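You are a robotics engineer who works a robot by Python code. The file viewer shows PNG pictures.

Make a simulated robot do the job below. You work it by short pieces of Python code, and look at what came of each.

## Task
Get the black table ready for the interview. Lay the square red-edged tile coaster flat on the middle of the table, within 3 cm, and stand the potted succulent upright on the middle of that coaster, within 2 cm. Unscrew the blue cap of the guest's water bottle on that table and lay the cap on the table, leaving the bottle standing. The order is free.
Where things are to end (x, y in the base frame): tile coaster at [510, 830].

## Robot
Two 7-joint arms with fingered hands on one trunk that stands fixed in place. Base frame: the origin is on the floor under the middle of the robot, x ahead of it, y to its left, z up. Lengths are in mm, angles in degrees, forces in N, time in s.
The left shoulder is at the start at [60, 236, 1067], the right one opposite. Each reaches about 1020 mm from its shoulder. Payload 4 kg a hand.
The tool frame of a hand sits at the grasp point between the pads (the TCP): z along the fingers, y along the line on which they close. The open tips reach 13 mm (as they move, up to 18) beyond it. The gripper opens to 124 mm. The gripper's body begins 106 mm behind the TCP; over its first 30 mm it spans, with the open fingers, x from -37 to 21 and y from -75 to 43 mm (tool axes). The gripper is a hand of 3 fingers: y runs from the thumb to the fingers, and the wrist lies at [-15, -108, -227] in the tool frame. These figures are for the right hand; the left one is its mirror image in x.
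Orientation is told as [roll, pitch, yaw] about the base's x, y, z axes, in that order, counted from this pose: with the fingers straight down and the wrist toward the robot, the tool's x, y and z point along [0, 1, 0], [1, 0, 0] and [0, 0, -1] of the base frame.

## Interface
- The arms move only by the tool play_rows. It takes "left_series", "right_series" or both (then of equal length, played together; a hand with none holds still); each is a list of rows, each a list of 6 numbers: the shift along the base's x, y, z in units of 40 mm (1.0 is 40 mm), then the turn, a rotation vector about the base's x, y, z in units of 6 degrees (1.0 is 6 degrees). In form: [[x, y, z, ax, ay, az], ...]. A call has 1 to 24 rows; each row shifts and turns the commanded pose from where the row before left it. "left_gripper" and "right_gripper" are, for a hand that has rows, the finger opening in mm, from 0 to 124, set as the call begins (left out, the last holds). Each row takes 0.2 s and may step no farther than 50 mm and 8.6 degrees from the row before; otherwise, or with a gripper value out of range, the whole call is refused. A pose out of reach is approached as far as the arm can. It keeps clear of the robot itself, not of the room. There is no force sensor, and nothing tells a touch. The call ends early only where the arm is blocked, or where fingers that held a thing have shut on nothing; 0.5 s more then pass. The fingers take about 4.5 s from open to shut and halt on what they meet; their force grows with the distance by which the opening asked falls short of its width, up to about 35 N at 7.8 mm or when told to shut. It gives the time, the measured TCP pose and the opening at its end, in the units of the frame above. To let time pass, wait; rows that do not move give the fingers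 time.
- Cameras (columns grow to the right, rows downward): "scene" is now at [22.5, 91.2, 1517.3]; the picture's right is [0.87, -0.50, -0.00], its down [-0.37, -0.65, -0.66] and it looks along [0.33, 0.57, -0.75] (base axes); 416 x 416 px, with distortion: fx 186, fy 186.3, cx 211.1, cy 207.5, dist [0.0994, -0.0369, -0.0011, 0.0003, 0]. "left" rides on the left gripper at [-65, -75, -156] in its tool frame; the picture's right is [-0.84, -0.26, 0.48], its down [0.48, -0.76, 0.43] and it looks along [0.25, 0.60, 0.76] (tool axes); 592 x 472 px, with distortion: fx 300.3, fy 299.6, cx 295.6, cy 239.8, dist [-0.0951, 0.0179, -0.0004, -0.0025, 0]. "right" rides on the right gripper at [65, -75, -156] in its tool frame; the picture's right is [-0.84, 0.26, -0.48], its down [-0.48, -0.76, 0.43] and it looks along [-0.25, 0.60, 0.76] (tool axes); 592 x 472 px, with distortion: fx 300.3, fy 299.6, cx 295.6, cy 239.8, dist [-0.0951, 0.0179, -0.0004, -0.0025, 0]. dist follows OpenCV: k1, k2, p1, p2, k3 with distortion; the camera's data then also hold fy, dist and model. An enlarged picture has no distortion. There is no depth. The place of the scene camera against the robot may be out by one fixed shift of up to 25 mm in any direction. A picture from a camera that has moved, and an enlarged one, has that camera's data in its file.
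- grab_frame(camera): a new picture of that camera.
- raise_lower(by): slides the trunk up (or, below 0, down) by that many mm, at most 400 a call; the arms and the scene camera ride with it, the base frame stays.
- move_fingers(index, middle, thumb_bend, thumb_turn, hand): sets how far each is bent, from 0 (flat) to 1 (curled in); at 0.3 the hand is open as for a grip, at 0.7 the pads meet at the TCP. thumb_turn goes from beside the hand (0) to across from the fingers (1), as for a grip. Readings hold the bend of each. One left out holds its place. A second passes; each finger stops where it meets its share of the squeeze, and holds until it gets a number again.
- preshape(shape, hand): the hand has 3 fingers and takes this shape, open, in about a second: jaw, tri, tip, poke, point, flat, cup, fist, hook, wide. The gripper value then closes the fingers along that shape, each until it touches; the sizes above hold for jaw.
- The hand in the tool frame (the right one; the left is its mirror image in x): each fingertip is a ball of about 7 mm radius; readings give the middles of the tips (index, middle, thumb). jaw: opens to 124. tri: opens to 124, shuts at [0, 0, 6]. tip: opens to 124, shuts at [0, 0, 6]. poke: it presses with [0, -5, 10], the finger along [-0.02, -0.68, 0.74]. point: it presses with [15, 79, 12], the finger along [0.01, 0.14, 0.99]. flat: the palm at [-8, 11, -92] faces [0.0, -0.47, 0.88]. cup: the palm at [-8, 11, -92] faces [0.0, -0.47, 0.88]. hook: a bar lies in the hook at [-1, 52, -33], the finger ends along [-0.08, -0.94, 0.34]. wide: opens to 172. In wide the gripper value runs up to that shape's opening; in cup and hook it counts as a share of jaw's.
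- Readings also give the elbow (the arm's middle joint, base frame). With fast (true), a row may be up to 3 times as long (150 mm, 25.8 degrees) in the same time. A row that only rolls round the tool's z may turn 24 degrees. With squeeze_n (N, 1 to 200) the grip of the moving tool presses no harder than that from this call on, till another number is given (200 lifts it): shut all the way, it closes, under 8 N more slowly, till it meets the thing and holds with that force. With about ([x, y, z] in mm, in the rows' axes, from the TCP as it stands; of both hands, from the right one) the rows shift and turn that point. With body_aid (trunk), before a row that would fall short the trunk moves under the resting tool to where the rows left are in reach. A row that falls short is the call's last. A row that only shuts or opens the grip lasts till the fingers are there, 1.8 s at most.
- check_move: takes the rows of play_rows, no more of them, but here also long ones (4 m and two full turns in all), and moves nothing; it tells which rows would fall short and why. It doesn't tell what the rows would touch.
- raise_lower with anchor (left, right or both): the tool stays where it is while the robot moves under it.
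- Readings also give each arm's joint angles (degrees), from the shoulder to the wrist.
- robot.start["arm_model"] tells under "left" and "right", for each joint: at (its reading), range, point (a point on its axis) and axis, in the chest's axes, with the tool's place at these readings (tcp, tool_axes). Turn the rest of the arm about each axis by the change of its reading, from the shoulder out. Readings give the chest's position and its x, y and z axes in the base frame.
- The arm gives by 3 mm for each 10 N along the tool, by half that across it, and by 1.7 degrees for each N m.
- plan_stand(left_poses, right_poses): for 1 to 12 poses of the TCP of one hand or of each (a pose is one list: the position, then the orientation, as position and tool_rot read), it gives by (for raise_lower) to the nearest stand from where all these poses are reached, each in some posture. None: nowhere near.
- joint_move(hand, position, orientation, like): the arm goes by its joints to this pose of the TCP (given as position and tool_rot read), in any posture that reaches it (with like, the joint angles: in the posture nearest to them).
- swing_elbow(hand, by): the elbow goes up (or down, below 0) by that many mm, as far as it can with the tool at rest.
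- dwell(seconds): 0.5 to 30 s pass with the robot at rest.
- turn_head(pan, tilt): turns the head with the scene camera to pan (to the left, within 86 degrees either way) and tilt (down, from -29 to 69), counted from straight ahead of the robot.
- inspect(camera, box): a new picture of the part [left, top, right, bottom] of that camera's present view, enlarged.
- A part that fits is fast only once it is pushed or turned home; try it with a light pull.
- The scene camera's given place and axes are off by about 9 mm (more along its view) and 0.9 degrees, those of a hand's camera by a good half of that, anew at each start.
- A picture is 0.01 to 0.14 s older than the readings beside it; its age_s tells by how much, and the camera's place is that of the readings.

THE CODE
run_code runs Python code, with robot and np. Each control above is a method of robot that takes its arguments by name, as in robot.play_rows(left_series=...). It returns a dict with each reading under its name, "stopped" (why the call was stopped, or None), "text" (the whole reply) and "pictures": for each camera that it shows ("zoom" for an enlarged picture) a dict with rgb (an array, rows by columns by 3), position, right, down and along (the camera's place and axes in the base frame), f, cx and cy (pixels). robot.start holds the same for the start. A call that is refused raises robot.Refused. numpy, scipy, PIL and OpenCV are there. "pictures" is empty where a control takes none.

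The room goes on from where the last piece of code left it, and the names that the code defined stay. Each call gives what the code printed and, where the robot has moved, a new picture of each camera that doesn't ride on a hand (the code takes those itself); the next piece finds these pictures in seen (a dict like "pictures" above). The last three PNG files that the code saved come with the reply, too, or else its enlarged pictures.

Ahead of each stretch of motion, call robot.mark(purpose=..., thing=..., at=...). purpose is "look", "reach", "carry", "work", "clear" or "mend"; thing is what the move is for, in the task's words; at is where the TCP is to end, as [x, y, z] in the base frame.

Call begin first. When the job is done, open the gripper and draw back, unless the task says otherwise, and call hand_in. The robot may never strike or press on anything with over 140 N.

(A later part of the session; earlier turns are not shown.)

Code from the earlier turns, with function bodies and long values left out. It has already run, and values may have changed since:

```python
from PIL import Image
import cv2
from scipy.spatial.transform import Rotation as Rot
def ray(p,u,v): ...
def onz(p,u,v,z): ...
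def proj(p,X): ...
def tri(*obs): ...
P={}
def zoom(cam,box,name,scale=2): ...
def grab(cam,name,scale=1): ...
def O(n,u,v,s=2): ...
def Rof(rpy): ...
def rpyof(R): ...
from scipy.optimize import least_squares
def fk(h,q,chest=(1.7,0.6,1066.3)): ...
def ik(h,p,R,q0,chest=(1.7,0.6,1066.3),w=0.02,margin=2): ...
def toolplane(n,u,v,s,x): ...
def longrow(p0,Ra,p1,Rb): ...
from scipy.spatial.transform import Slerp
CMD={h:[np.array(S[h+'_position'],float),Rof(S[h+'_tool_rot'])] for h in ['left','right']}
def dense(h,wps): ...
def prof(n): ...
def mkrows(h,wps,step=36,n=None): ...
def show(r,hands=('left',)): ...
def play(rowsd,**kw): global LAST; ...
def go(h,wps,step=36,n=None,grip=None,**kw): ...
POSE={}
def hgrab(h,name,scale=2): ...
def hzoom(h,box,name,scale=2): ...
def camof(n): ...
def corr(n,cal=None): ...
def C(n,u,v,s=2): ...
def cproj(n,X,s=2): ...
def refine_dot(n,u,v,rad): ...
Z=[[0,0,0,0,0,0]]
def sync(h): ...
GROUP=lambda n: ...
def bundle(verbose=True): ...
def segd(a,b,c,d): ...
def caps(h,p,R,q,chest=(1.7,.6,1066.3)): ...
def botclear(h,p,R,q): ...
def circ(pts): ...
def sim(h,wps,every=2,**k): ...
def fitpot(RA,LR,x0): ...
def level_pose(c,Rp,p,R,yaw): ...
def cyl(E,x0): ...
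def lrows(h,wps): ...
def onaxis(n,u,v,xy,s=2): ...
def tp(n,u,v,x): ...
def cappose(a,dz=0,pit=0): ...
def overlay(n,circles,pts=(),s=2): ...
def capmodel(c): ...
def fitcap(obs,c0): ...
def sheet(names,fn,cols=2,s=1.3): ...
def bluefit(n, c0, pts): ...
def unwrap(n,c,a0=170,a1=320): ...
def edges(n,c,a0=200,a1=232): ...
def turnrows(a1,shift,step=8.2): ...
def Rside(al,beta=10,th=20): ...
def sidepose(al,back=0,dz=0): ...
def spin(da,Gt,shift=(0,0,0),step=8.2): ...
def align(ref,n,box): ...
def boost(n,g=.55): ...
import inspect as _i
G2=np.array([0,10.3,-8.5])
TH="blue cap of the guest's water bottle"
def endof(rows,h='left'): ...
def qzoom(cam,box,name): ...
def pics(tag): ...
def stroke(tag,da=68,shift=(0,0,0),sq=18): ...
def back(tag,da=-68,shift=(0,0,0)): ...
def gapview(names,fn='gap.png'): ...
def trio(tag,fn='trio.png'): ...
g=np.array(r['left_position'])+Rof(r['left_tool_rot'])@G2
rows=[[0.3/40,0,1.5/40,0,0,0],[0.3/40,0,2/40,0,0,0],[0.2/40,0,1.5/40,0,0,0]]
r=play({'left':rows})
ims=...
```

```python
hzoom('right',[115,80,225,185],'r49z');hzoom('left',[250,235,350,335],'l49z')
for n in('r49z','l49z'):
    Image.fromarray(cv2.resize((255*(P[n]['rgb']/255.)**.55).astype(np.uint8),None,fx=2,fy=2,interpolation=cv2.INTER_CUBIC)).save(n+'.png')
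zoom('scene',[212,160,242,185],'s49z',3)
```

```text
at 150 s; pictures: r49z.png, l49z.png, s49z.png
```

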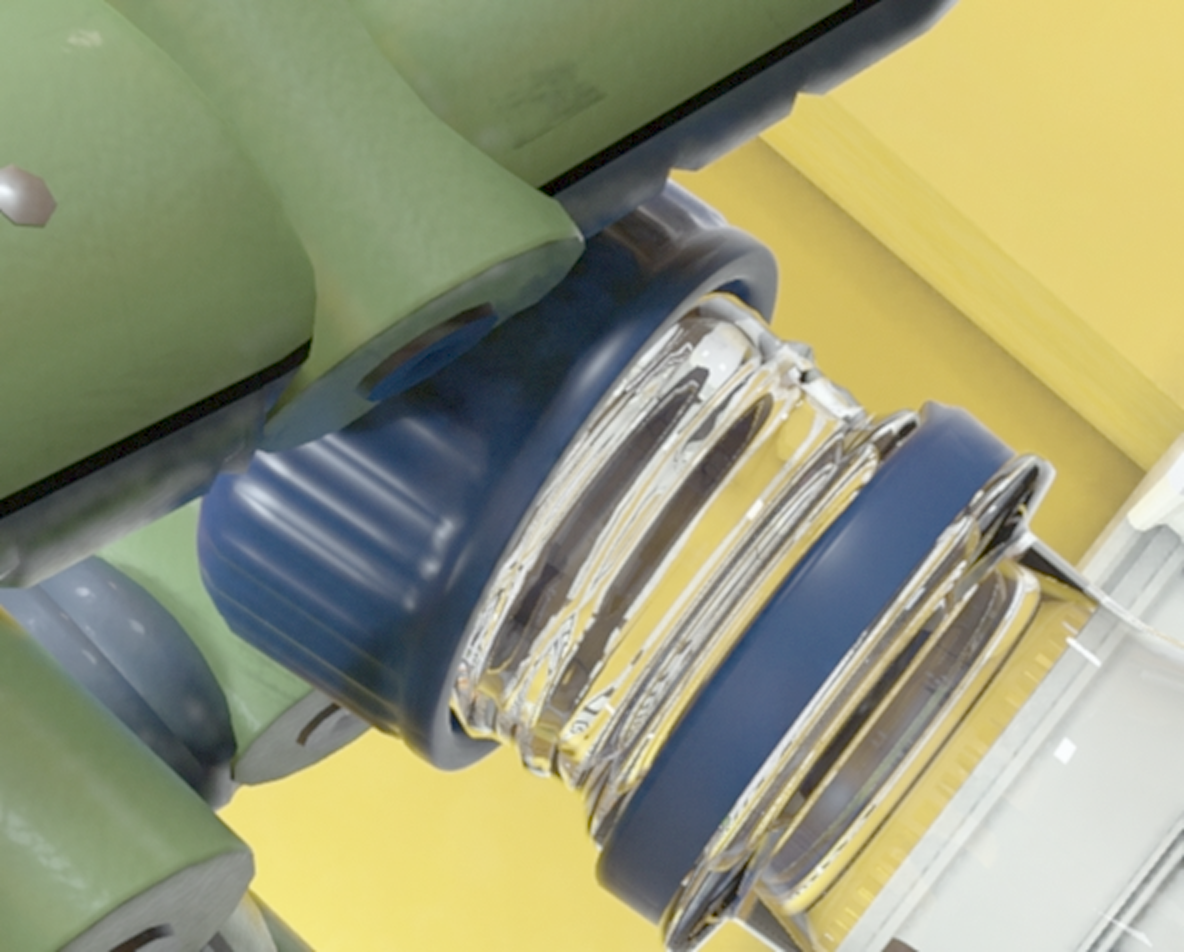

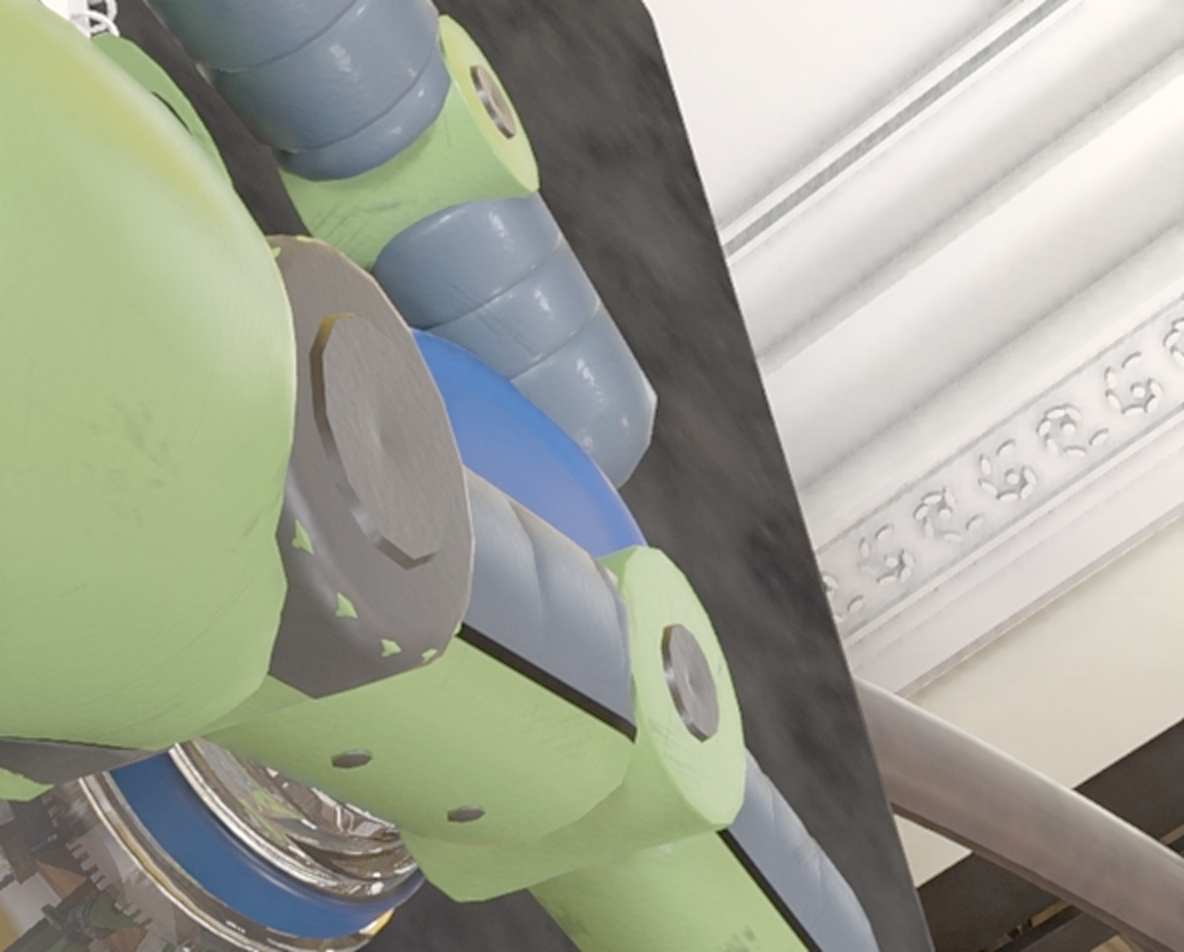

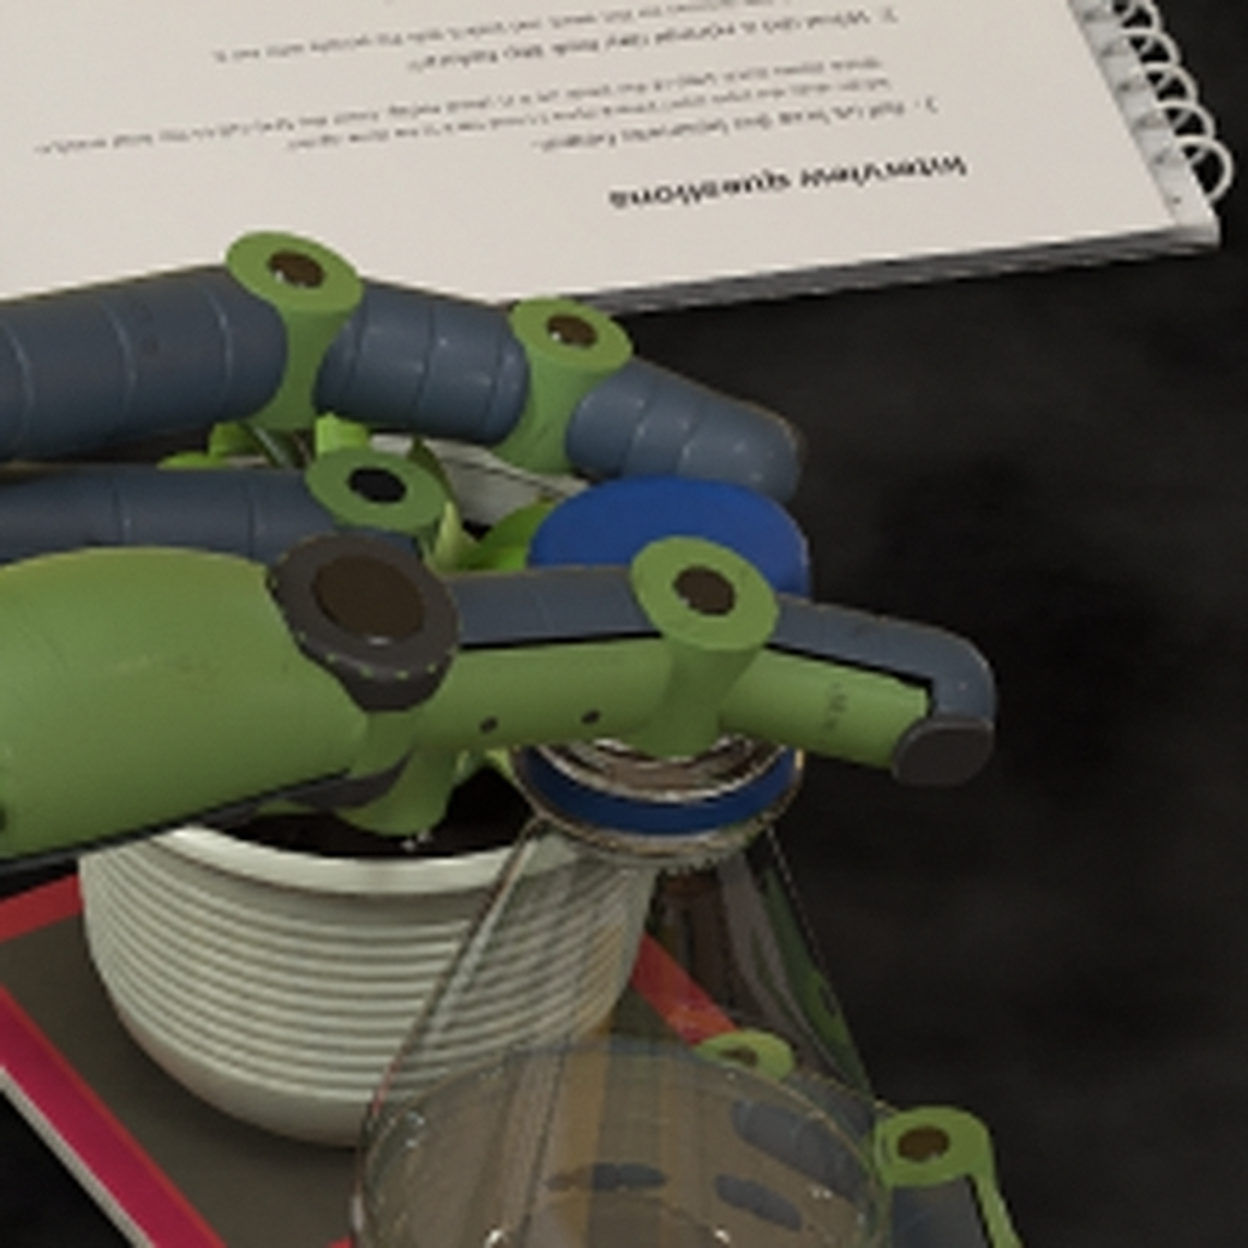

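```python
th=np.linspace(0,2*np.pi,120,endpoint=False)
def ring(r,z): return np.c_[r*np.cos(th),r*np.sin(th),np.full_like(th,z)]
inner=[(452,712),(456,670),(478,610),(510,545),(550,470),(600,400),(650,340),(690,300),(730,279),(757,295),(462,733)]
def pose(x): return Rot.from_rotvec(np.radians([x[3],x[4],0])).as_matrix(),x[:3]
def resid(n,X,pts,s=2):
    hull=cv2.convexHull(cproj(n,X,s).astype(np.float32));sc=np.linalg.norm(X.mean(0)-P[n]['position'])/(s*P[n]['f'])
    return [cv2.pointPolygonTest(hull,(float(u),float(v)),True)*sc for u,v in pts]
def f(x):
    R,c=pose(x-[0,0,0,100,100,0]);return resid('r49z',ring(x[5],0)@R.T+c,inner)+[(c[1]-665.5)*1]
s=least_squares(f,[437,665,963,100,100,13.3],diff_step=3e-4);print(s.x-[0,0,0,100,100,0],np.abs(s.fun).max())
M0=capmodel(np.zeros(3));print(M0.min(0),M0.max(0))
obs={'r49z':([(200,520),(205,590),(240,635),(320,690),(680,185)],2),'l49z':([(415,329),(460,345),(513,383),(570,437),(617,490),(646,545)],2),'s49z':([(530,560),(560,508),(620,480),(680,477),(740,487),(790,525),(810,580)],3)}
R0,_=pose(s.x-[0,0,0,100,100,0])
def f2(c):
    out=[]
    for n,(pts,sc) in obs.items(): out+=resid(n,M0@R0.T+c,pts,sc)
    return out
s2=least_squares(f2,[437,665,975],diff_step=3e-4);print(s2.x,s2.fun)
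_,p,R,t=POSE['l49z'];print('top in tool',R.T@(s2.x-p),'axis',np.round(R.T@R0[:,2],2).tolist())
print('tips in cap frame',(p+t@R.T-s2.x)@R0, (p+R@[-0.5,-16,-13]-s2.x)@R0)
```

```text
[371.  665.5 954.5   3.7  -6.7  76.3] 0.9863558957255265
[-15.7 -15.7 -12.6] [15.7 15.7  0. ]
[436.9 664.5 974.3] [-0.9  0.2  0.   0.2 -0.4 -1.3 -0.3  0.8  1.2  1.   1.1 -0.1 -0.5 -0.3  0.1 -0.5 -0.7 -0.8]
top in tool [ -1.7   8.9 -10.4] axis [-0.96, -0.03, -0.27]
tips in cap frame [[ 16.6  11.7  -5.7]
 [-61.3  -2.2   6.7]
 [ 12.9 -30.1  -5.5]] [ -7.  -24.1   0.3]
at 150 s; pictures: none, as the robot has not moved
```

```python
inner2=inner+[(755,312),(480,737)]
def resid(n,X,pts,s=2):
    uv=cproj(n,X,s);h=cv2.convexHull(uv.astype(np.float32),returnPoints=False)[:,0];V=uv[h];E=np.roll(V,-1,0)-V;N=np.c_[E[:,1],-E[:,0]];N/=np.linalg.norm(N,axis=1)[:,None]
    if ((V.mean(0)-V)*N).sum(1).max()>0:N=-N
    sc=np.linalg.norm(X.mean(0)-P[n]['position'])/(s*P[n]['f'])
    return [((np.array(q)-V)*N).sum(1).max()*sc for q in pts]
def f(x):
    R,c=pose(x);return resid('r49z',ring(x[5],0)@R.T+c,inner2)+[(c[1]-665.5),(x[5]-13.3)*.2]
s=least_squares(f,[437,665,963,0,0,13.3]);print(s.x,np.abs(s.fun).max())
# reference: the flange outline in the same picture
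fl=[(668,935),(690,880),(740,790),(810,690),(880,600),(950,520),(1000,470),(1030,455),(1053,470),(1045,505),(720,930)]
def f3(x):
    R,c=pose(x);return resid('r49z',np.r_[ring(x[5],-.4),ring(x[5],.4)]@R.T+c,fl)+[(c[1]-665.5),(x[5]-16.5)*.2]
s3=least_squares(f3,[437,665,946,0,0,16.5]);print('flange',s3.x,np.abs(s3.fun).max())
R0,_=pose(s.x)
def f2(c):
    out=[]
    for n,(pts,sc) in obs.items(): out+=resid(n,M0@R0.T+c,pts,sc)
    return out
s2=least_squares(f2,[437,665,975]);print(s2.x,s2.fun)
_,p,R,t=POSE['l49z'];print('top in tool',R.T@(s2.x-p),'axis',np.round(R.T@R0[:,2],2).tolist())
print('tips in cap frame',(p+t@R.T-s2.x)@R0)
# thumb IP joint: top screw (left cam+scene), bottom screw (right cam)
T,e=tri(C('l49z',690,682),C('s49z',704,590,3));print('IP top',T,e,R.T@(T-p))
o,d=ray(*C('r49z',428,352));ax=R[:,0];A=np.c_[d,-ax];k=np.linalg.lstsq(A,T-o,rcond=None)[0];print('IP bottom',o+d*k[0],k[1],np.linalg.norm(A@k-(T-o)))
print('IP mid in cap frame',(T+ax*k[1]/2-s2.x)@R0)
D,e=tri(C('l49z',494,100),C('s49z',572,331,3));print('DIP top',D,e,R.T@(D-p))
```

```text
[439.2 665.5 961.6  -6.6   0.   13.8] 0.09887967015723867
flange [439.5 665.5 946.4  -4.3   3.4  16.4] 0.1487432340960922
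[439.2 667.6 974.3] [ 0.1  0.2  0.1  0.   0.8  0.5  0.3 -0.2 -0.5 -0.5 -0.8 -0.   0.1  0.4  0.2  0.2 -0.2  0.5]
top in tool [-1.8 12.3 -8.7] axis [-0.97, 0.17, -0.19]
tips in cap frame [[ 14.9   9.2  -1.9]
 [-63.9  -5.3  -1.3]
 [ 11.3 -31.8  -9.6]]
IP top [430.8 648.7 983.4] [np.float64(0.34898831002190356), np.float64(0.34898831002195263)] [-10.9  -7.2 -15.4]
IP bottom [427.2 650.9 968.5] 15.3411316362281 1.5935111836628542
IP mid in cap frame [ -9.6 -18.3  -0.6]
DIP top [445.4 697.2 981.7] [np.float64(0.05716439511888148), np.float64(0.057164395118776044)] [-7.7 43.  -8.6]
at 150 s; pictures: none, as the robot has not moved
```

```python
rows=Z+[[0,0,dz/40,0,0,0] for dz in (1,1.5,2,1.5)]
robot.mark(purpose='carry',thing=TH,at=endof(rows))
r=play({'left':rows},left_gripper=0,squeeze_n=9);print('R',r['right_position'],r['right_tool_rot'])
qzoom('right',[115,80,225,185],'r50z');qzoom('left',[250,235,350,335],'l50z');qzoom('scene',[212,160,242,185],'s50z')
def pair(a,b,fn,k=1.5,g=.65):
    Image.fromarray(np.concatenate([cv2.resize((255*(P[n]['rgb']/255.)**g).astype(np.uint8),None,fx=k,fy=k,interpolation=cv2.INTER_CUBIC) for n in(a,b)],1)).save(fn)
pair('r49z','r50z','c1.png');pair('l49z','l50z','c2.png');pair('s49z','s50z','c3.png',2)
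```

```text
t 151.7 stopped None chest [0.5, 2.7, 1065.0]
left [446.3, 654.6, 978.3] [-80.4, -3.2, 80.0] cmd [448.5 653.8 978.8] [166.6  80.  150.4] open 32.3 [0.58, 0.99, 0.59, 1.0]
  tips [[0.0, 25.2, 5.6], [8.4, -6.2, -69.1], [-2.0, -23.2, 8.1]] q [95.8, 22.3, 31.6, 132.3, 137.1, 64.8, -106.3] elbow [59.3, 529.2, 1338.4]
  tips base [[439.8, 657.2, 953.5], [516.0, 650.6, 981.4], [438.9, 652.5, 1001.7]]
R [417.1, 695.2, 852.8] [80.1, -1.4, -0.3]
at 152 s; pictures: scene, c1.png, c2.png, c3.png
```

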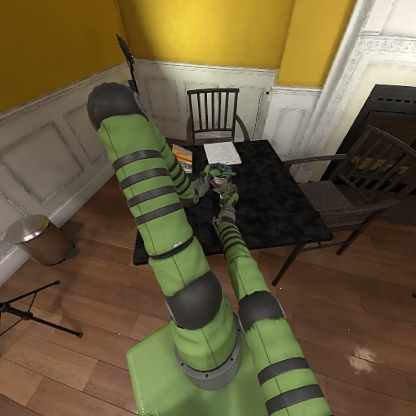

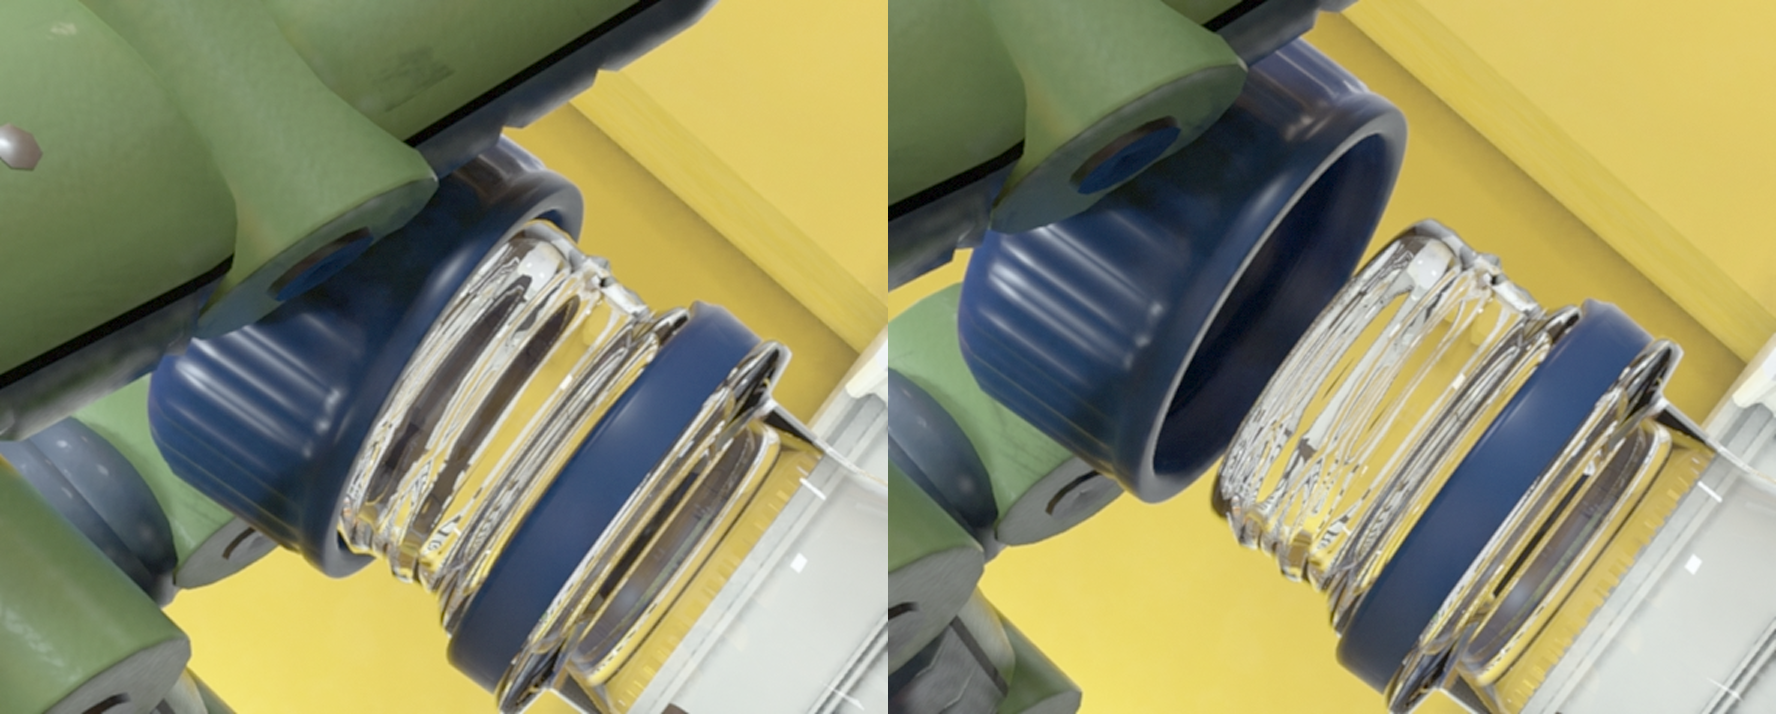

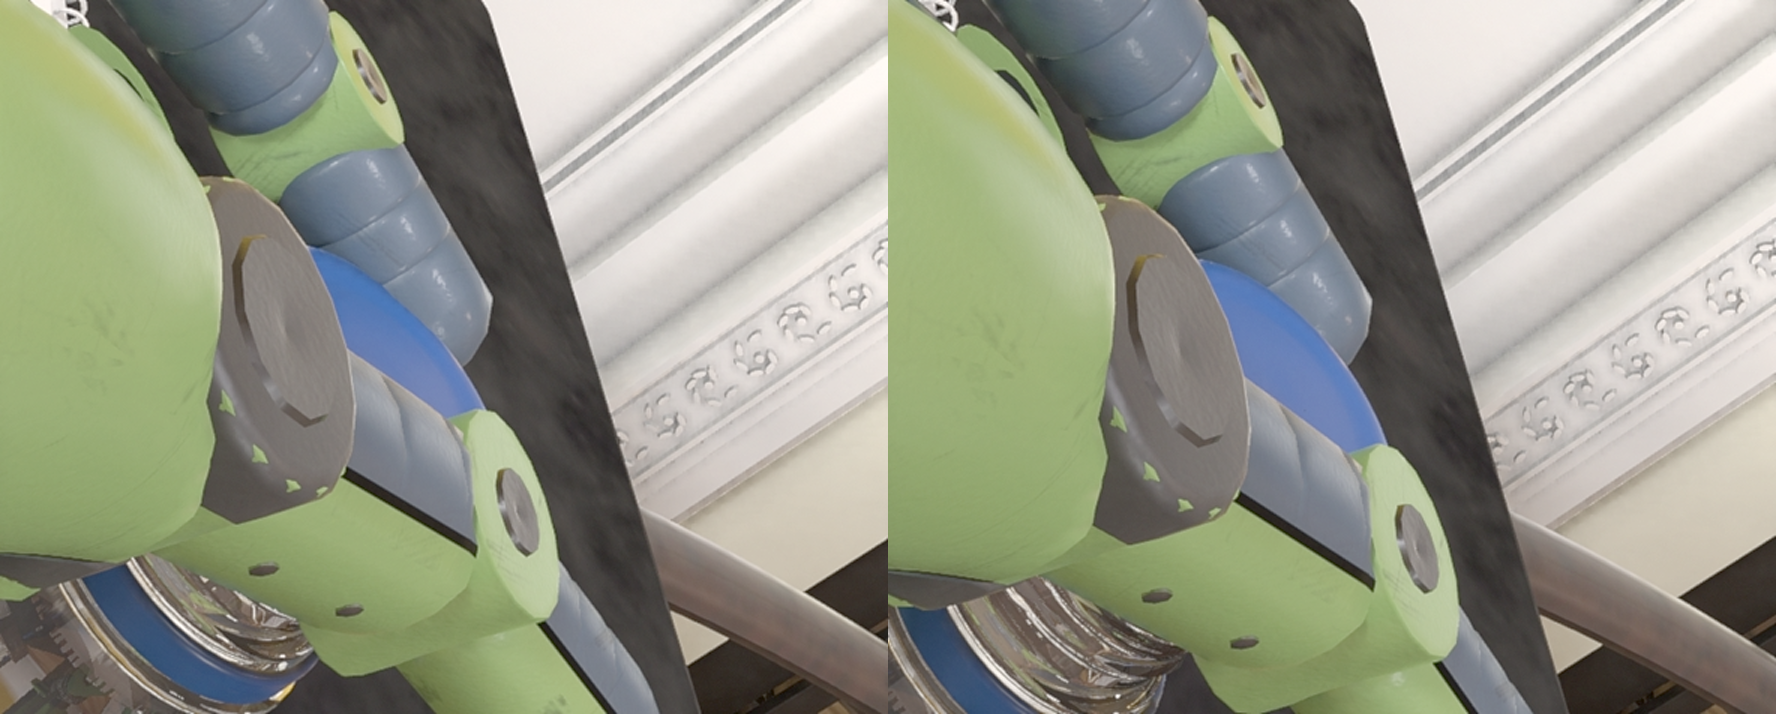

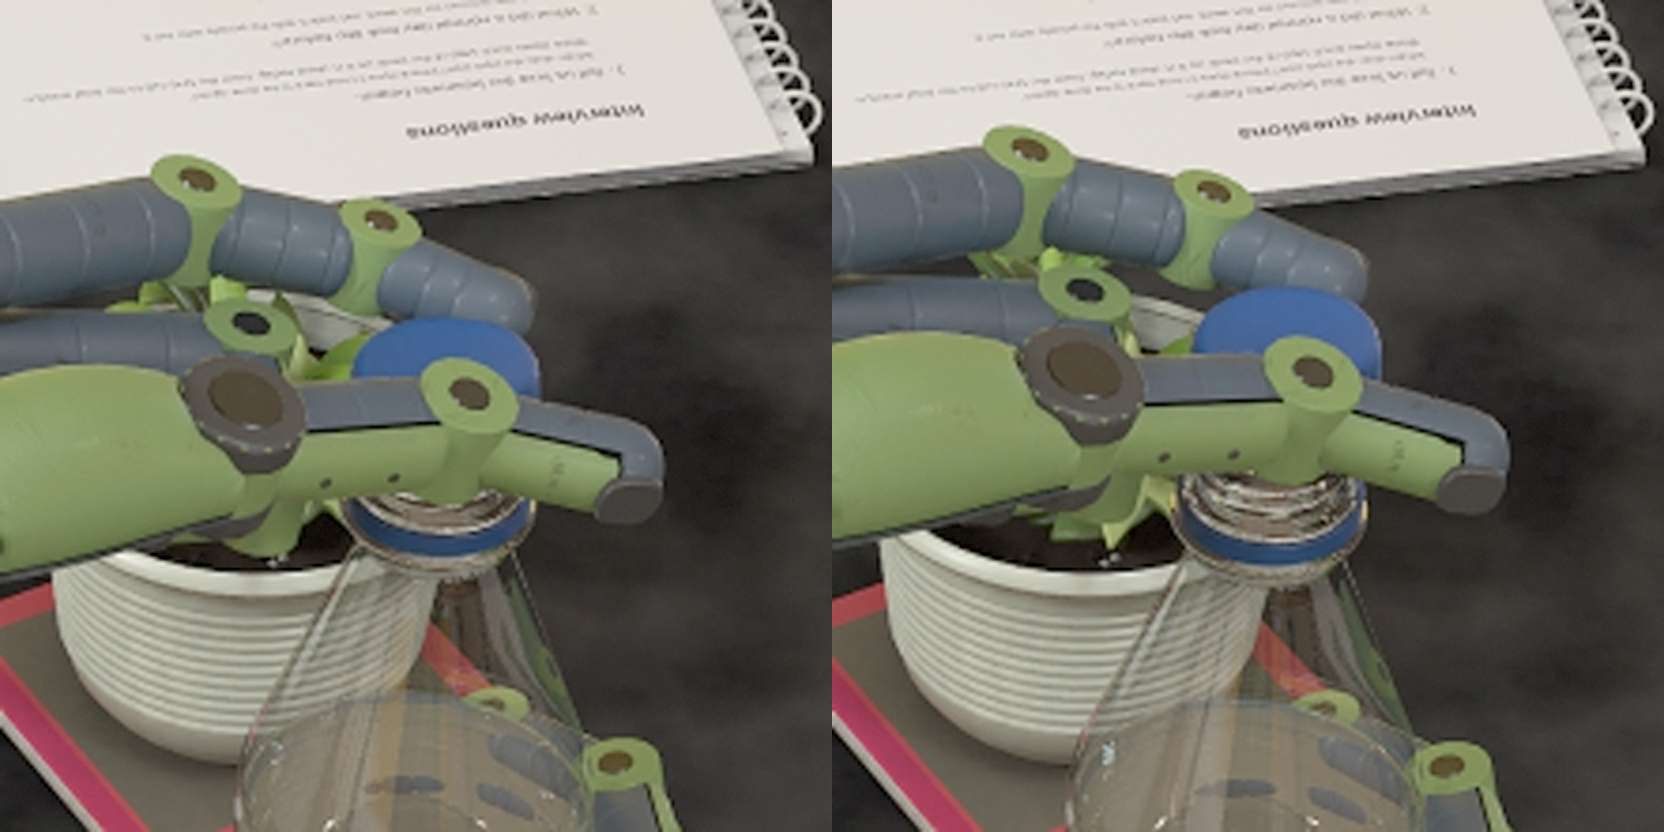

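```python
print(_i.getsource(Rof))
R0=np.array([[0,1,0],[1,0,0],[0,0,-1.]])
print(rpyof(CMD['left'][1]),rpyof(CMD['right'][1]))
import types,dis
def gl(fn):
    out=set()
    def rec(co):
        for i in dis.get_instructions(co):
            if i.opname=='LOAD_GLOBAL': out.add(i.argval)
        for k in co.co_consts:
            if isinstance(k,types.CodeType): rec(k)
    rec(fn.__code__);return out
for n in ['fk','ik','corr','ray','proj','botclear','caps','longrow','prof','lrows','capmodel','circ','align']:
    print(n,sorted(x for x in gl(globals()[n]) if x in globals() and x not in('np','Rot','cv2')))
qzoom('right',[115,80,225,185],'r50z');qzoom('left',[250,235,350,335],'l50z')
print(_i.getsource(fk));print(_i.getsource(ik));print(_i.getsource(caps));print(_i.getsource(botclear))
print([j['range'] for j in robot.start['arm_model']['left']['joints']] if 'joints' in robot.start['arm_model']['left'] else robot.start['arm_model']['left'])
print([n for n in P if n[0]=='s'])
Image.fromarray(cv2.resize((255*(P['r50z']['rgb']/255.)**.55).astype(np.uint8),None,fx=2,fy=2,interpolation=cv2.INTER_CUBIC)).save('r50z.png')
```

```text
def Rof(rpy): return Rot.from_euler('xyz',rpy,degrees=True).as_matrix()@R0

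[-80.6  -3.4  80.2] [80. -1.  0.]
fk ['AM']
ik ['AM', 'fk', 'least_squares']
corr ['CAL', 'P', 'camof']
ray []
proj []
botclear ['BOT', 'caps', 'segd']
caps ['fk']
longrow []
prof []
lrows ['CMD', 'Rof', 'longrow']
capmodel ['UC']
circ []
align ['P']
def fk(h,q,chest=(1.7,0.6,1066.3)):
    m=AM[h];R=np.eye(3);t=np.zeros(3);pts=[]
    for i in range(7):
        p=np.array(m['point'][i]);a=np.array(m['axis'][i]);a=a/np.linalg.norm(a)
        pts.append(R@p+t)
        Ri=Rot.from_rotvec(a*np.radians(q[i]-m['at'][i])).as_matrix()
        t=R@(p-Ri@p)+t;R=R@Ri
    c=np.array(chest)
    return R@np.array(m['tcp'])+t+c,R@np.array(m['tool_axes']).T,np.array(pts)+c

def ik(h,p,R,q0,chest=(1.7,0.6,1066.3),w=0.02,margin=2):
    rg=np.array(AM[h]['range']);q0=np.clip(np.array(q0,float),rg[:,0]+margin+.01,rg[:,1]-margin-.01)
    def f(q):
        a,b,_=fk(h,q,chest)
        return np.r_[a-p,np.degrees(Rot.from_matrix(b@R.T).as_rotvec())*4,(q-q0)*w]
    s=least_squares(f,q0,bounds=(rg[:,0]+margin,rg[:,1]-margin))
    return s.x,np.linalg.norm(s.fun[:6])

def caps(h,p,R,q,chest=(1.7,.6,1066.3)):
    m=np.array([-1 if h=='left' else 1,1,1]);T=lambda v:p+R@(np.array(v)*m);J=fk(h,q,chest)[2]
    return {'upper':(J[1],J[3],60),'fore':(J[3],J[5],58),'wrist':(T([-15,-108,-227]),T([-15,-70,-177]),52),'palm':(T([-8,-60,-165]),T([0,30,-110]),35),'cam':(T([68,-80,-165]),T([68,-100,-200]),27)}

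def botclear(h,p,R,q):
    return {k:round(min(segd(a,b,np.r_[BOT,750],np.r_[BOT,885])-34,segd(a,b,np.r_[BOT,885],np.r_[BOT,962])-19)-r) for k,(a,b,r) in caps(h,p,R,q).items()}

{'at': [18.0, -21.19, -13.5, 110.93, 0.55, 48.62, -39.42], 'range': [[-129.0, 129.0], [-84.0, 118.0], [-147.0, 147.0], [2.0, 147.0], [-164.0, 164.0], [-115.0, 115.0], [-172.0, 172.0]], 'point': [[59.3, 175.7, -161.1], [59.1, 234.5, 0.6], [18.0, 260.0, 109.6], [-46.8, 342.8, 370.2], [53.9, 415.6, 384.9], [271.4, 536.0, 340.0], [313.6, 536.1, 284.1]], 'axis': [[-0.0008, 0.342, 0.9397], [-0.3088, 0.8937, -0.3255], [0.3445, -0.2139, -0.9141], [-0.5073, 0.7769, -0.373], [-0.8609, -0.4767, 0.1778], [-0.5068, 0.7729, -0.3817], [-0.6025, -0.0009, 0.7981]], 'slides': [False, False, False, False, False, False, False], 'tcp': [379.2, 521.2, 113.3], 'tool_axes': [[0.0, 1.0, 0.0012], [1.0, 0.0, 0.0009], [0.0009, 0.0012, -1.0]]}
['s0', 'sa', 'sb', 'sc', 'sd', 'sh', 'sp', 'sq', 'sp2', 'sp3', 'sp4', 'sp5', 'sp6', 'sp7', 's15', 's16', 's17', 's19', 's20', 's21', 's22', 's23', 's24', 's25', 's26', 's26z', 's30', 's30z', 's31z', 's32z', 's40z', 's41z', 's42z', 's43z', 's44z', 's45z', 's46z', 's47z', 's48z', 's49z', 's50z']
at 152 s; pictures: r50z.png
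```

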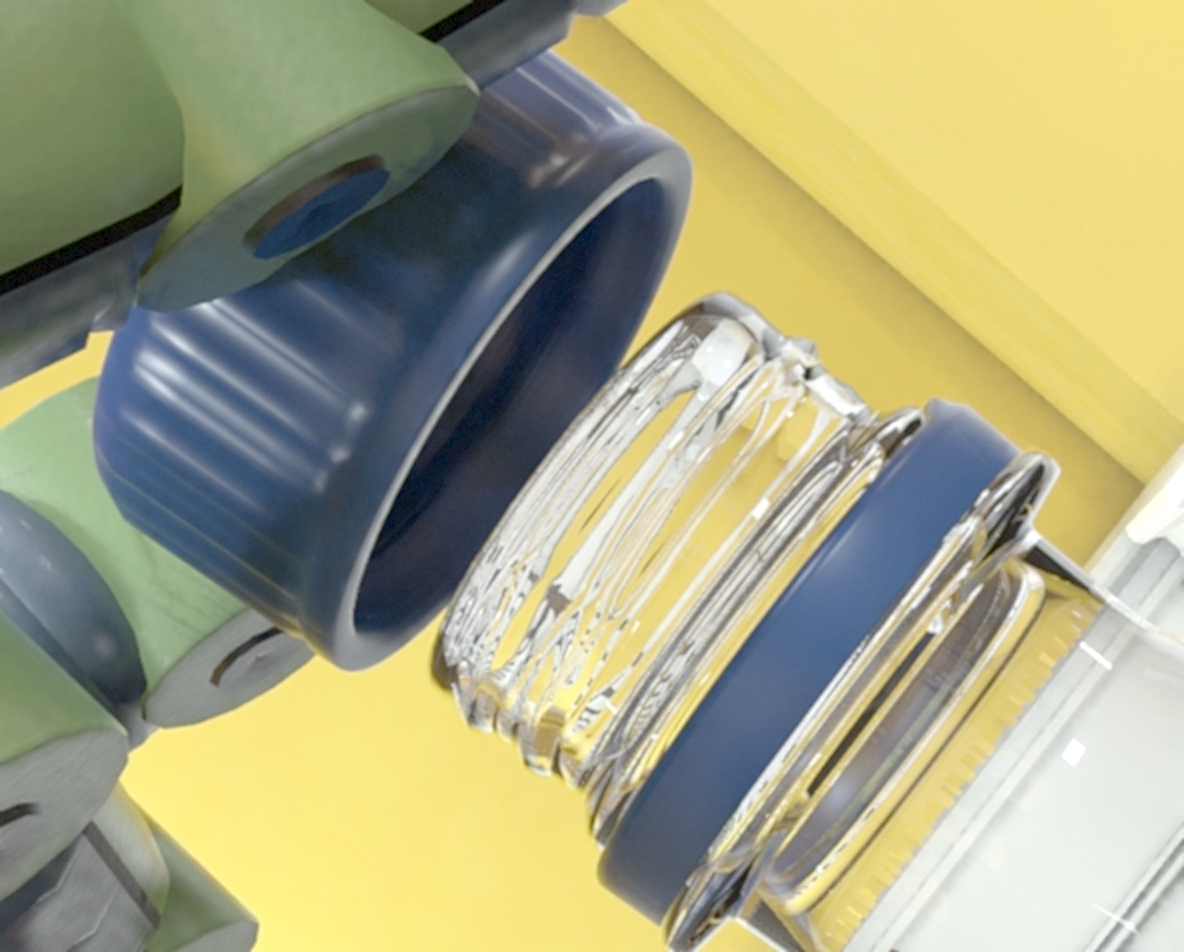

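```python
def _fit():
    pts=[(354,625),(368,555),(400,478),(450,385),(505,308),(560,245),(610,200),(648,178),(665,195),(655,255),(625,328),(405,612),(370,633)]
    def ff(x):
        Rr,cc=pose(x);return resid('r50z',ring(x[5],0)@Rr.T+cc,pts)+[(cc[1]-666),(x[5]-13.8)*.2]
    ss=least_squares(ff,[439,666,969,0,0,13.8]);print(ss.x,np.abs(ss.fun).max())
    Rr,cc=pose(ss.x);_,pp,RR,tt=POSE['l50z']
    return RR.T@(cc-pp),RR.T@-Rr[:,2]
CB,CD=_fit();print('cap bottom in tool',CB,'down',np.round(CD,3).tolist())
def Rdown(dv,al):
    dv=np.array(dv,float);dv/=np.linalg.norm(dv);fw=np.array([0,0,1.])-dv*dv[2];fw/=np.linalg.norm(fw)
    a=np.radians(al);F=np.array([np.cos(a),np.sin(a),0]);Dn=np.array([0,0,-1.])
    return np.c_[F,Dn,np.cross(F,Dn)]@np.c_[fw,dv,np.cross(fw,dv)].T
def lows(dv):
    dv=np.array(dv,float);dv/=np.linalg.norm(dv);sx=np.sqrt(1-dv[0]**2);tl=np.arccos(dv@CD)
    return dict(tilt=round(np.degrees(tl),1),capc=round(dv@CB,1),capedge=round(dv@CB+15.5*np.sin(tl),1),thumb=round(dv@[-.5,-23,8.3]+8,1),thumbopen=round(dv@[-.5,-33,7.3]+8,1),ip=round(dv@[9.5,-15,-14]+7.5*sx,1),idx=round(dv@[0,25,5.5]+7.3,1),midpip=round(dv@[17.5,28,-40]+7*sx,1),middip=round(dv@[17.5,4,-50]+7*sx,1),body=round(max(dv@[37,y,-106] for y in(-75,43)),1),wrist=round(dv@[15,-108,-227]+50,1),wr2=round(dv@[15,-70,-177]+42,1))
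for dv in [(.93,-.03,.365),(.93,0,.37),(.92,-.05,.39),(.91,-.03,.41),(.94,0,.34)]: print(dv,{k:float(v) for k,v in lows(dv).items()})
BOT=np.array([437,664.])
DV=(.92,-.03,.39)
for al in(-20,-35):
    Rp=Rdown(DV,al);print(al,rpyof(Rp))
    Rm=Slerp([0,1],Rot.from_matrix([CMD['left'][1],Rp]))
    wps=[([443,659,1000],CMD['left'][1]),([385,725,985],Rm(.4).as_matrix()),([325,760,880],Rm(.9).as_matrix()),([315,760,785],Rp)]
    sim('left',wps,step=30)
im=cv2.resize(P['s0']['rgb'],None,fx=3,fy=3,interpolation=cv2.INTER_CUBIC)
for X_ in [(310,760,750),(60,780,750),(510,830,750)]:
    u=cproj('s0',np.array([X_],float),3)[0];cv2.circle(im,(int(u[0]),int(u[1])),5,(255,0,0),-1)
Image.fromarray(im).save('ov.png')
```

```text
[442.5 666.  967.8  -2.6  -1.5  13.9] 0.22020372715537712
cap bottom in tool [11.8 10.  -3.8] down [0.975, -0.096, 0.198]
(0.93, -0.03, 0.365) {'tilt': 10.6, 'capc': 9.3, 'capedge': 12.2, 'thumb': 11.3, 'thumbopen': 11.2, 'ip': 6.9, 'idx': 8.6, 'midpip': 3.4, 'middip': 0.5, 'body': -2.0, 'wrist': -15.7, 'wr2': -6.6}
(0.93, 0, 0.37) {'tilt': 11.6, 'capc': 9.6, 'capedge': 12.7, 'thumb': 10.6, 'thumbopen': 10.2, 'ip': 6.4, 'idx': 9.3, 'midpip': 4.1, 'middip': 0.4, 'body': -4.8, 'wrist': -20.0, 'wr2': -9.5}
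(0.92, -0.05, 0.39) {'tilt': 11.8, 'capc': 8.9, 'capedge': 12.1, 'thumb': 11.9, 'thumbopen': 12.0, 'ip': 7.0, 'idx': 8.2, 'midpip': 1.9, 'middip': -0.8, 'body': -3.5, 'wrist': -19.3, 'wr2': -9.7}
(0.91, -0.03, 0.41) {'tilt': 13.3, 'capc': 8.9, 'capedge': 12.5, 'thumb': 11.6, 'thumbopen': 11.5, 'ip': 6.4, 'idx': 8.8, 'midpip': 1.6, 'middip': -1.8, 'body': -7.6, 'wrist': -26.3, 'wr2': -14.9}
(0.94, 0, 0.34) {'tilt': 10.0, 'capc': 9.9, 'capedge': 12.6, 'thumb': 10.4, 'thumbopen': 10.0, 'ip': 6.7, 'idx': 9.2, 'midpip': 5.2, 'middip': 1.8, 'body': -1.3, 'wrist': -13.1, 'wr2': -4.1}
-20 [-67.   -1.7  69.3]
[448.5 653.8 978.8] [-81.  -3.  80.] [  96.   23.   32.  132.  137.   65. -107.] 0 {'upper': 444, 'fore': 168, 'wrist': 113, 'palm': 50, 'cam': 152}
[443.6 658.4 998.7] [-81.  -3.  80.] [  97.   19.   32.  132.  136.   64. -103.] 0 {'upper': 455, 'fore': 175, 'wrist': 120, 'palm': 64, 'cam': 165}
[ 416.6  690.1 1007.5] [-78.  -3.  78.] [100.  17.  30. 127. 126.  60. -94.] 0 {'upper': 465, 'fore': 198, 'wrist': 146, 'palm': 105, 'cam': 187}
[375.8 733.6 975.7] [-74.  -3.  75.] [103.  22.  27. 119. 114.  58. -88.] 0 {'upper': 459, 'fore': 233, 'wrist': 185, 'palm': 151, 'cam': 204}
[344.6 754.5 931.8] [-71.  -3.  73.] [104.  27.  24. 113. 106.  58. -87.] 0 {'upper': 450, 'fore': 261, 'wrist': 214, 'palm': 181, 'cam': 219}
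[325.4 759.9 881.5] [-68.  -2.  70.] [104.  33.  21. 109. 101.  58. -89.] 0 {'upper': 439, 'fore': 272, 'wrist': 225, 'palm': 187, 'cam': 225}
[317.2 760.5 827.1] [-68.  -2.  70.] [104.  40.  20. 106. 100.  58. -92.] 0 {'upper': 423, 'fore': 274, 'wrist': 230, 'palm': 190, 'cam': 221}
[315.3 760.1 792. ] [-67.  -2.  69.] [103.  44.  19. 103.  99.  58. -95.] 0 {'upper': 412, 'fore': 276, 'wrist': 232, 'palm': 191, 'cam': 217}
[315. 760. 785.] [-67.  -2.  69.] [103.  45.  19. 103.  99.  58. -95.] 0 {'upper': 410, 'fore': 276, 'wrist': 232, 'palm': 191, 'cam': 216}
every row is in reach
left fingertips at the last pose, as now bent (base frame): [[327.0, 783.0, 781.0], [248.0, 779.0, 802.0], [312.0, 737.0, 780.0]]
15 rows
-35 [-67.   -1.7  54.3]
[448.5 653.8 978.8] [-81.  -3.  80.] [  96.   23.   32.  132.  137.   65. -107.] 0 {'upper': 444, 'fore': 168, 'wrist': 113, 'palm': 50, 'cam': 152}
[443.6 658.4 998.7] [-81.  -3.  80.] [  97.   19.   32.  132.  136.   64. -103.] 0 {'upper': 455, 'fore': 175, 'wrist': 120, 'palm': 64, 'cam': 165}
[ 416.6  690.1 1007.5] [-78.  -4.  75.] [101.  18.  30. 125. 121.  60. -92.] 0 {'upper': 464, 'fore': 199, 'wrist': 148, 'palm': 105, 'cam': 188}
[375.8 733.6 975.7] [-74.  -3.  68.] [103.  24.  26. 114. 104.  59. -82.] 0 {'upper': 455, 'fore': 240, 'wrist': 191, 'palm': 152, 'cam': 211}
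[344.6 754.5 931.8] [-71.  -3.  63.] [103.  30.  22. 105.  92.  61. -78.] 0 {'upper': 442, 'fore': 273, 'wrist': 224, 'palm': 183, 'cam': 229}
[325.4 759.9 881.5] [-68.  -2.  57.] [102.  37.  19.  98.  83.  62. -77.] 0 {'upper': 425, 'fore': 287, 'wrist': 237, 'palm': 187, 'cam': 239}
[317.2 760.5 827.1] [-68.  -2.  55.] [101.  43.  18.  94.  80.  63. -79.] 0 {'upper': 408, 'fore': 290, 'wrist': 242, 'palm': 189, 'cam': 236}
[315.3 760.1 792. ] [-67.  -2.  54.] [100.  48.  17.  91.  79.  63. -81.] 0 {'upper': 395, 'fore': 292, 'wrist': 244, 'palm': 190, 'cam': 231}
[315. 760. 785.] [-67.  -2.  54.] [100.  49.  17.  90.  79.  63. -81.] 0 {'upper': 393, 'fore': 292, 'wrist': 244, 'palm': 190, 'cam': 231}
every row is in reach
left fingertips at the last pose, as now bent (base frame): [[332.0, 778.0, 781.0], [255.0, 795.0, 802.0], [305.0, 738.0, 780.0]]
15 rows
at 152 s; pictures: scene, ov.png
```

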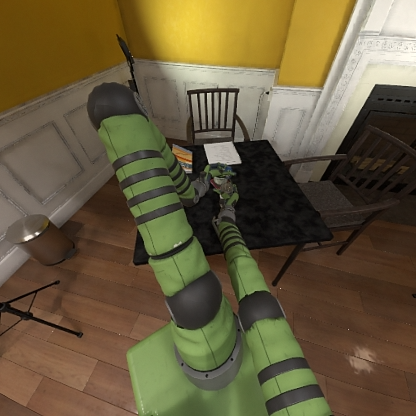

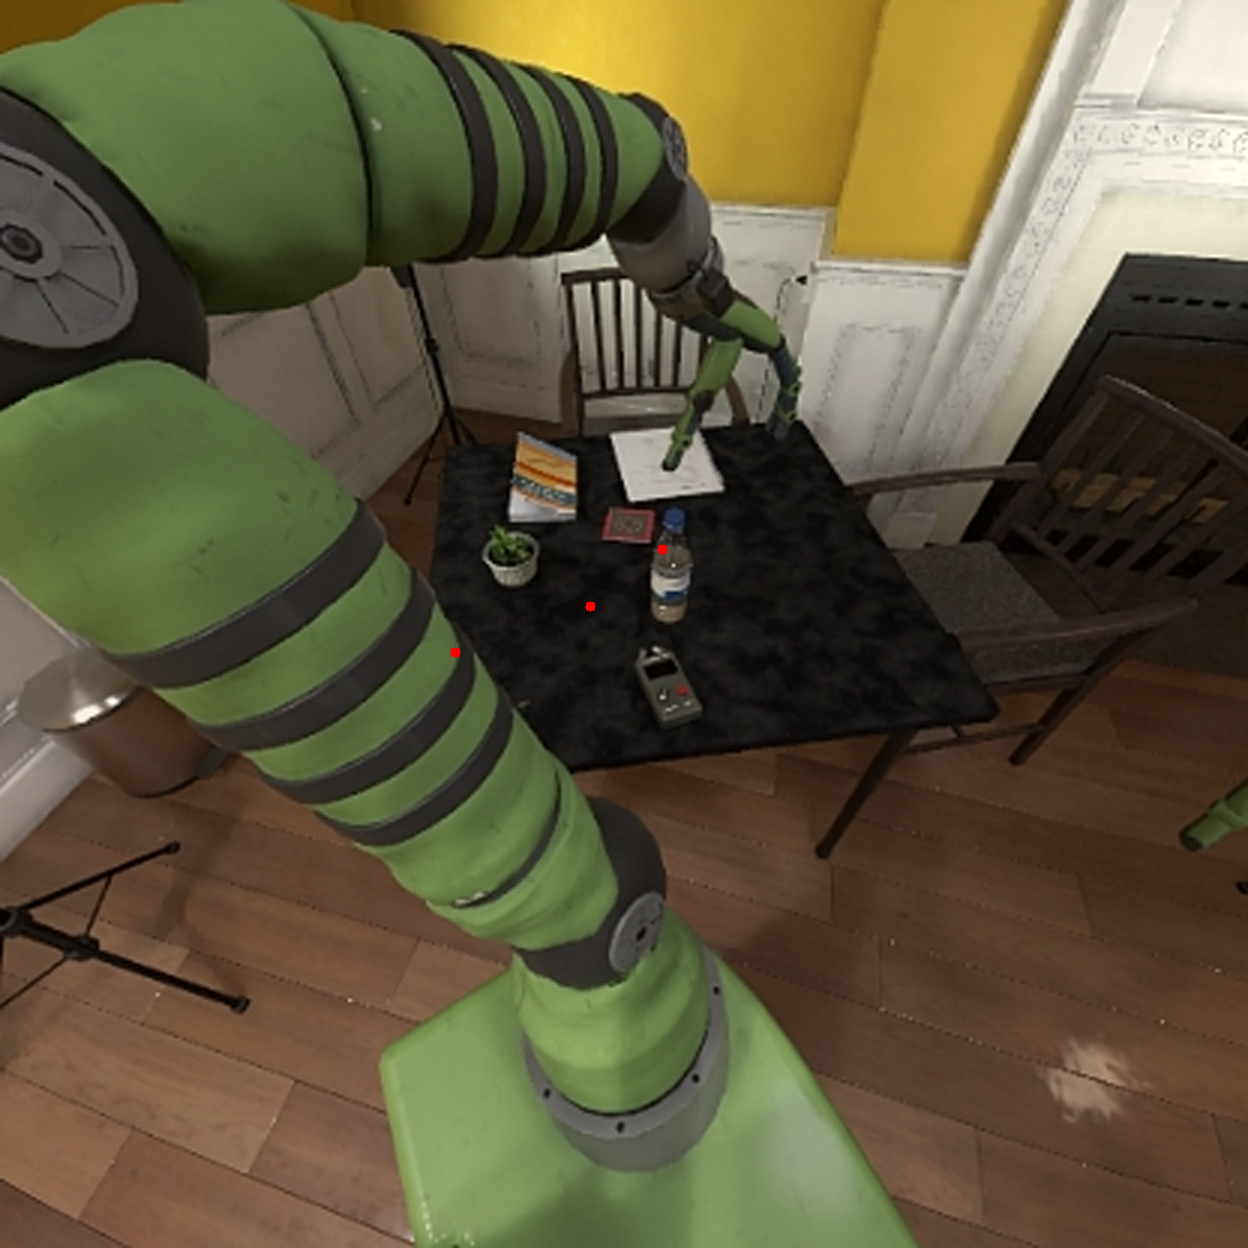

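```python
DV=(.93,-.01,.365);print({k:float(v) for k,v in lows(DV).items()})
Rp=Rdown(DV,-28);Rm=Slerp([0,1],Rot.from_matrix([CMD['left'][1],Rp]))
wps=[([441,660,995],CMD['left'][1]),([385,720,975],Rm(.4).as_matrix()),([330,757,875],Rm(.9).as_matrix()),([320,758,777],Rp)]
robot.mark(purpose='carry',thing=TH,at=[320,758,763])
r=go('left',wps,step=28);print('R',r['right_position'],r['right_tool_rot'])
hgrab('left','l51');qzoom('left',[250,235,350,335],'l51z');pair('l50z','l51z','c2.png');zoom('scene',[170,175,230,235],'s51',2.5)
```

```text
{'tilt': 11.1, 'capc': 9.5, 'capedge': 12.5, 'thumb': 10.8, 'thumbopen': 10.5, 'ip': 6.6, 'idx': 9.1, 'midpip': 4.0, 'middip': 0.5, 'body': -3.5, 'wrist': -17.9, 'wr2': -8.0}
t 155.1 stopped None chest [1.5, 3.0, 1066.2]
left [317.3, 759.5, 775.2] [-68.4, -0.7, 62.0] cmd [320. 758. 777.] [-68.6  -0.6  61.8] open 32.3 [0.58, 0.99, 0.59, 1.0]
  tips [[0.0, 25.2, 5.6], [8.4, -6.2, -69.1], [-2.0, -23.2, 8.1]] q [102.1, 47.9, 18.9, 96.3, 87.9, 59.4, -86.6] elbow [3.8, 614.9, 1179.3]
  tips base [[333.7, 779.3, 773.4], [254.8, 785.5, 792.8], [313.7, 735.1, 773.8]]
R [417.1, 695.5, 852.8] [80.1, -1.4, -0.3]
at 155 s; pictures: scene, l51.png, c2.png, s51.png
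```

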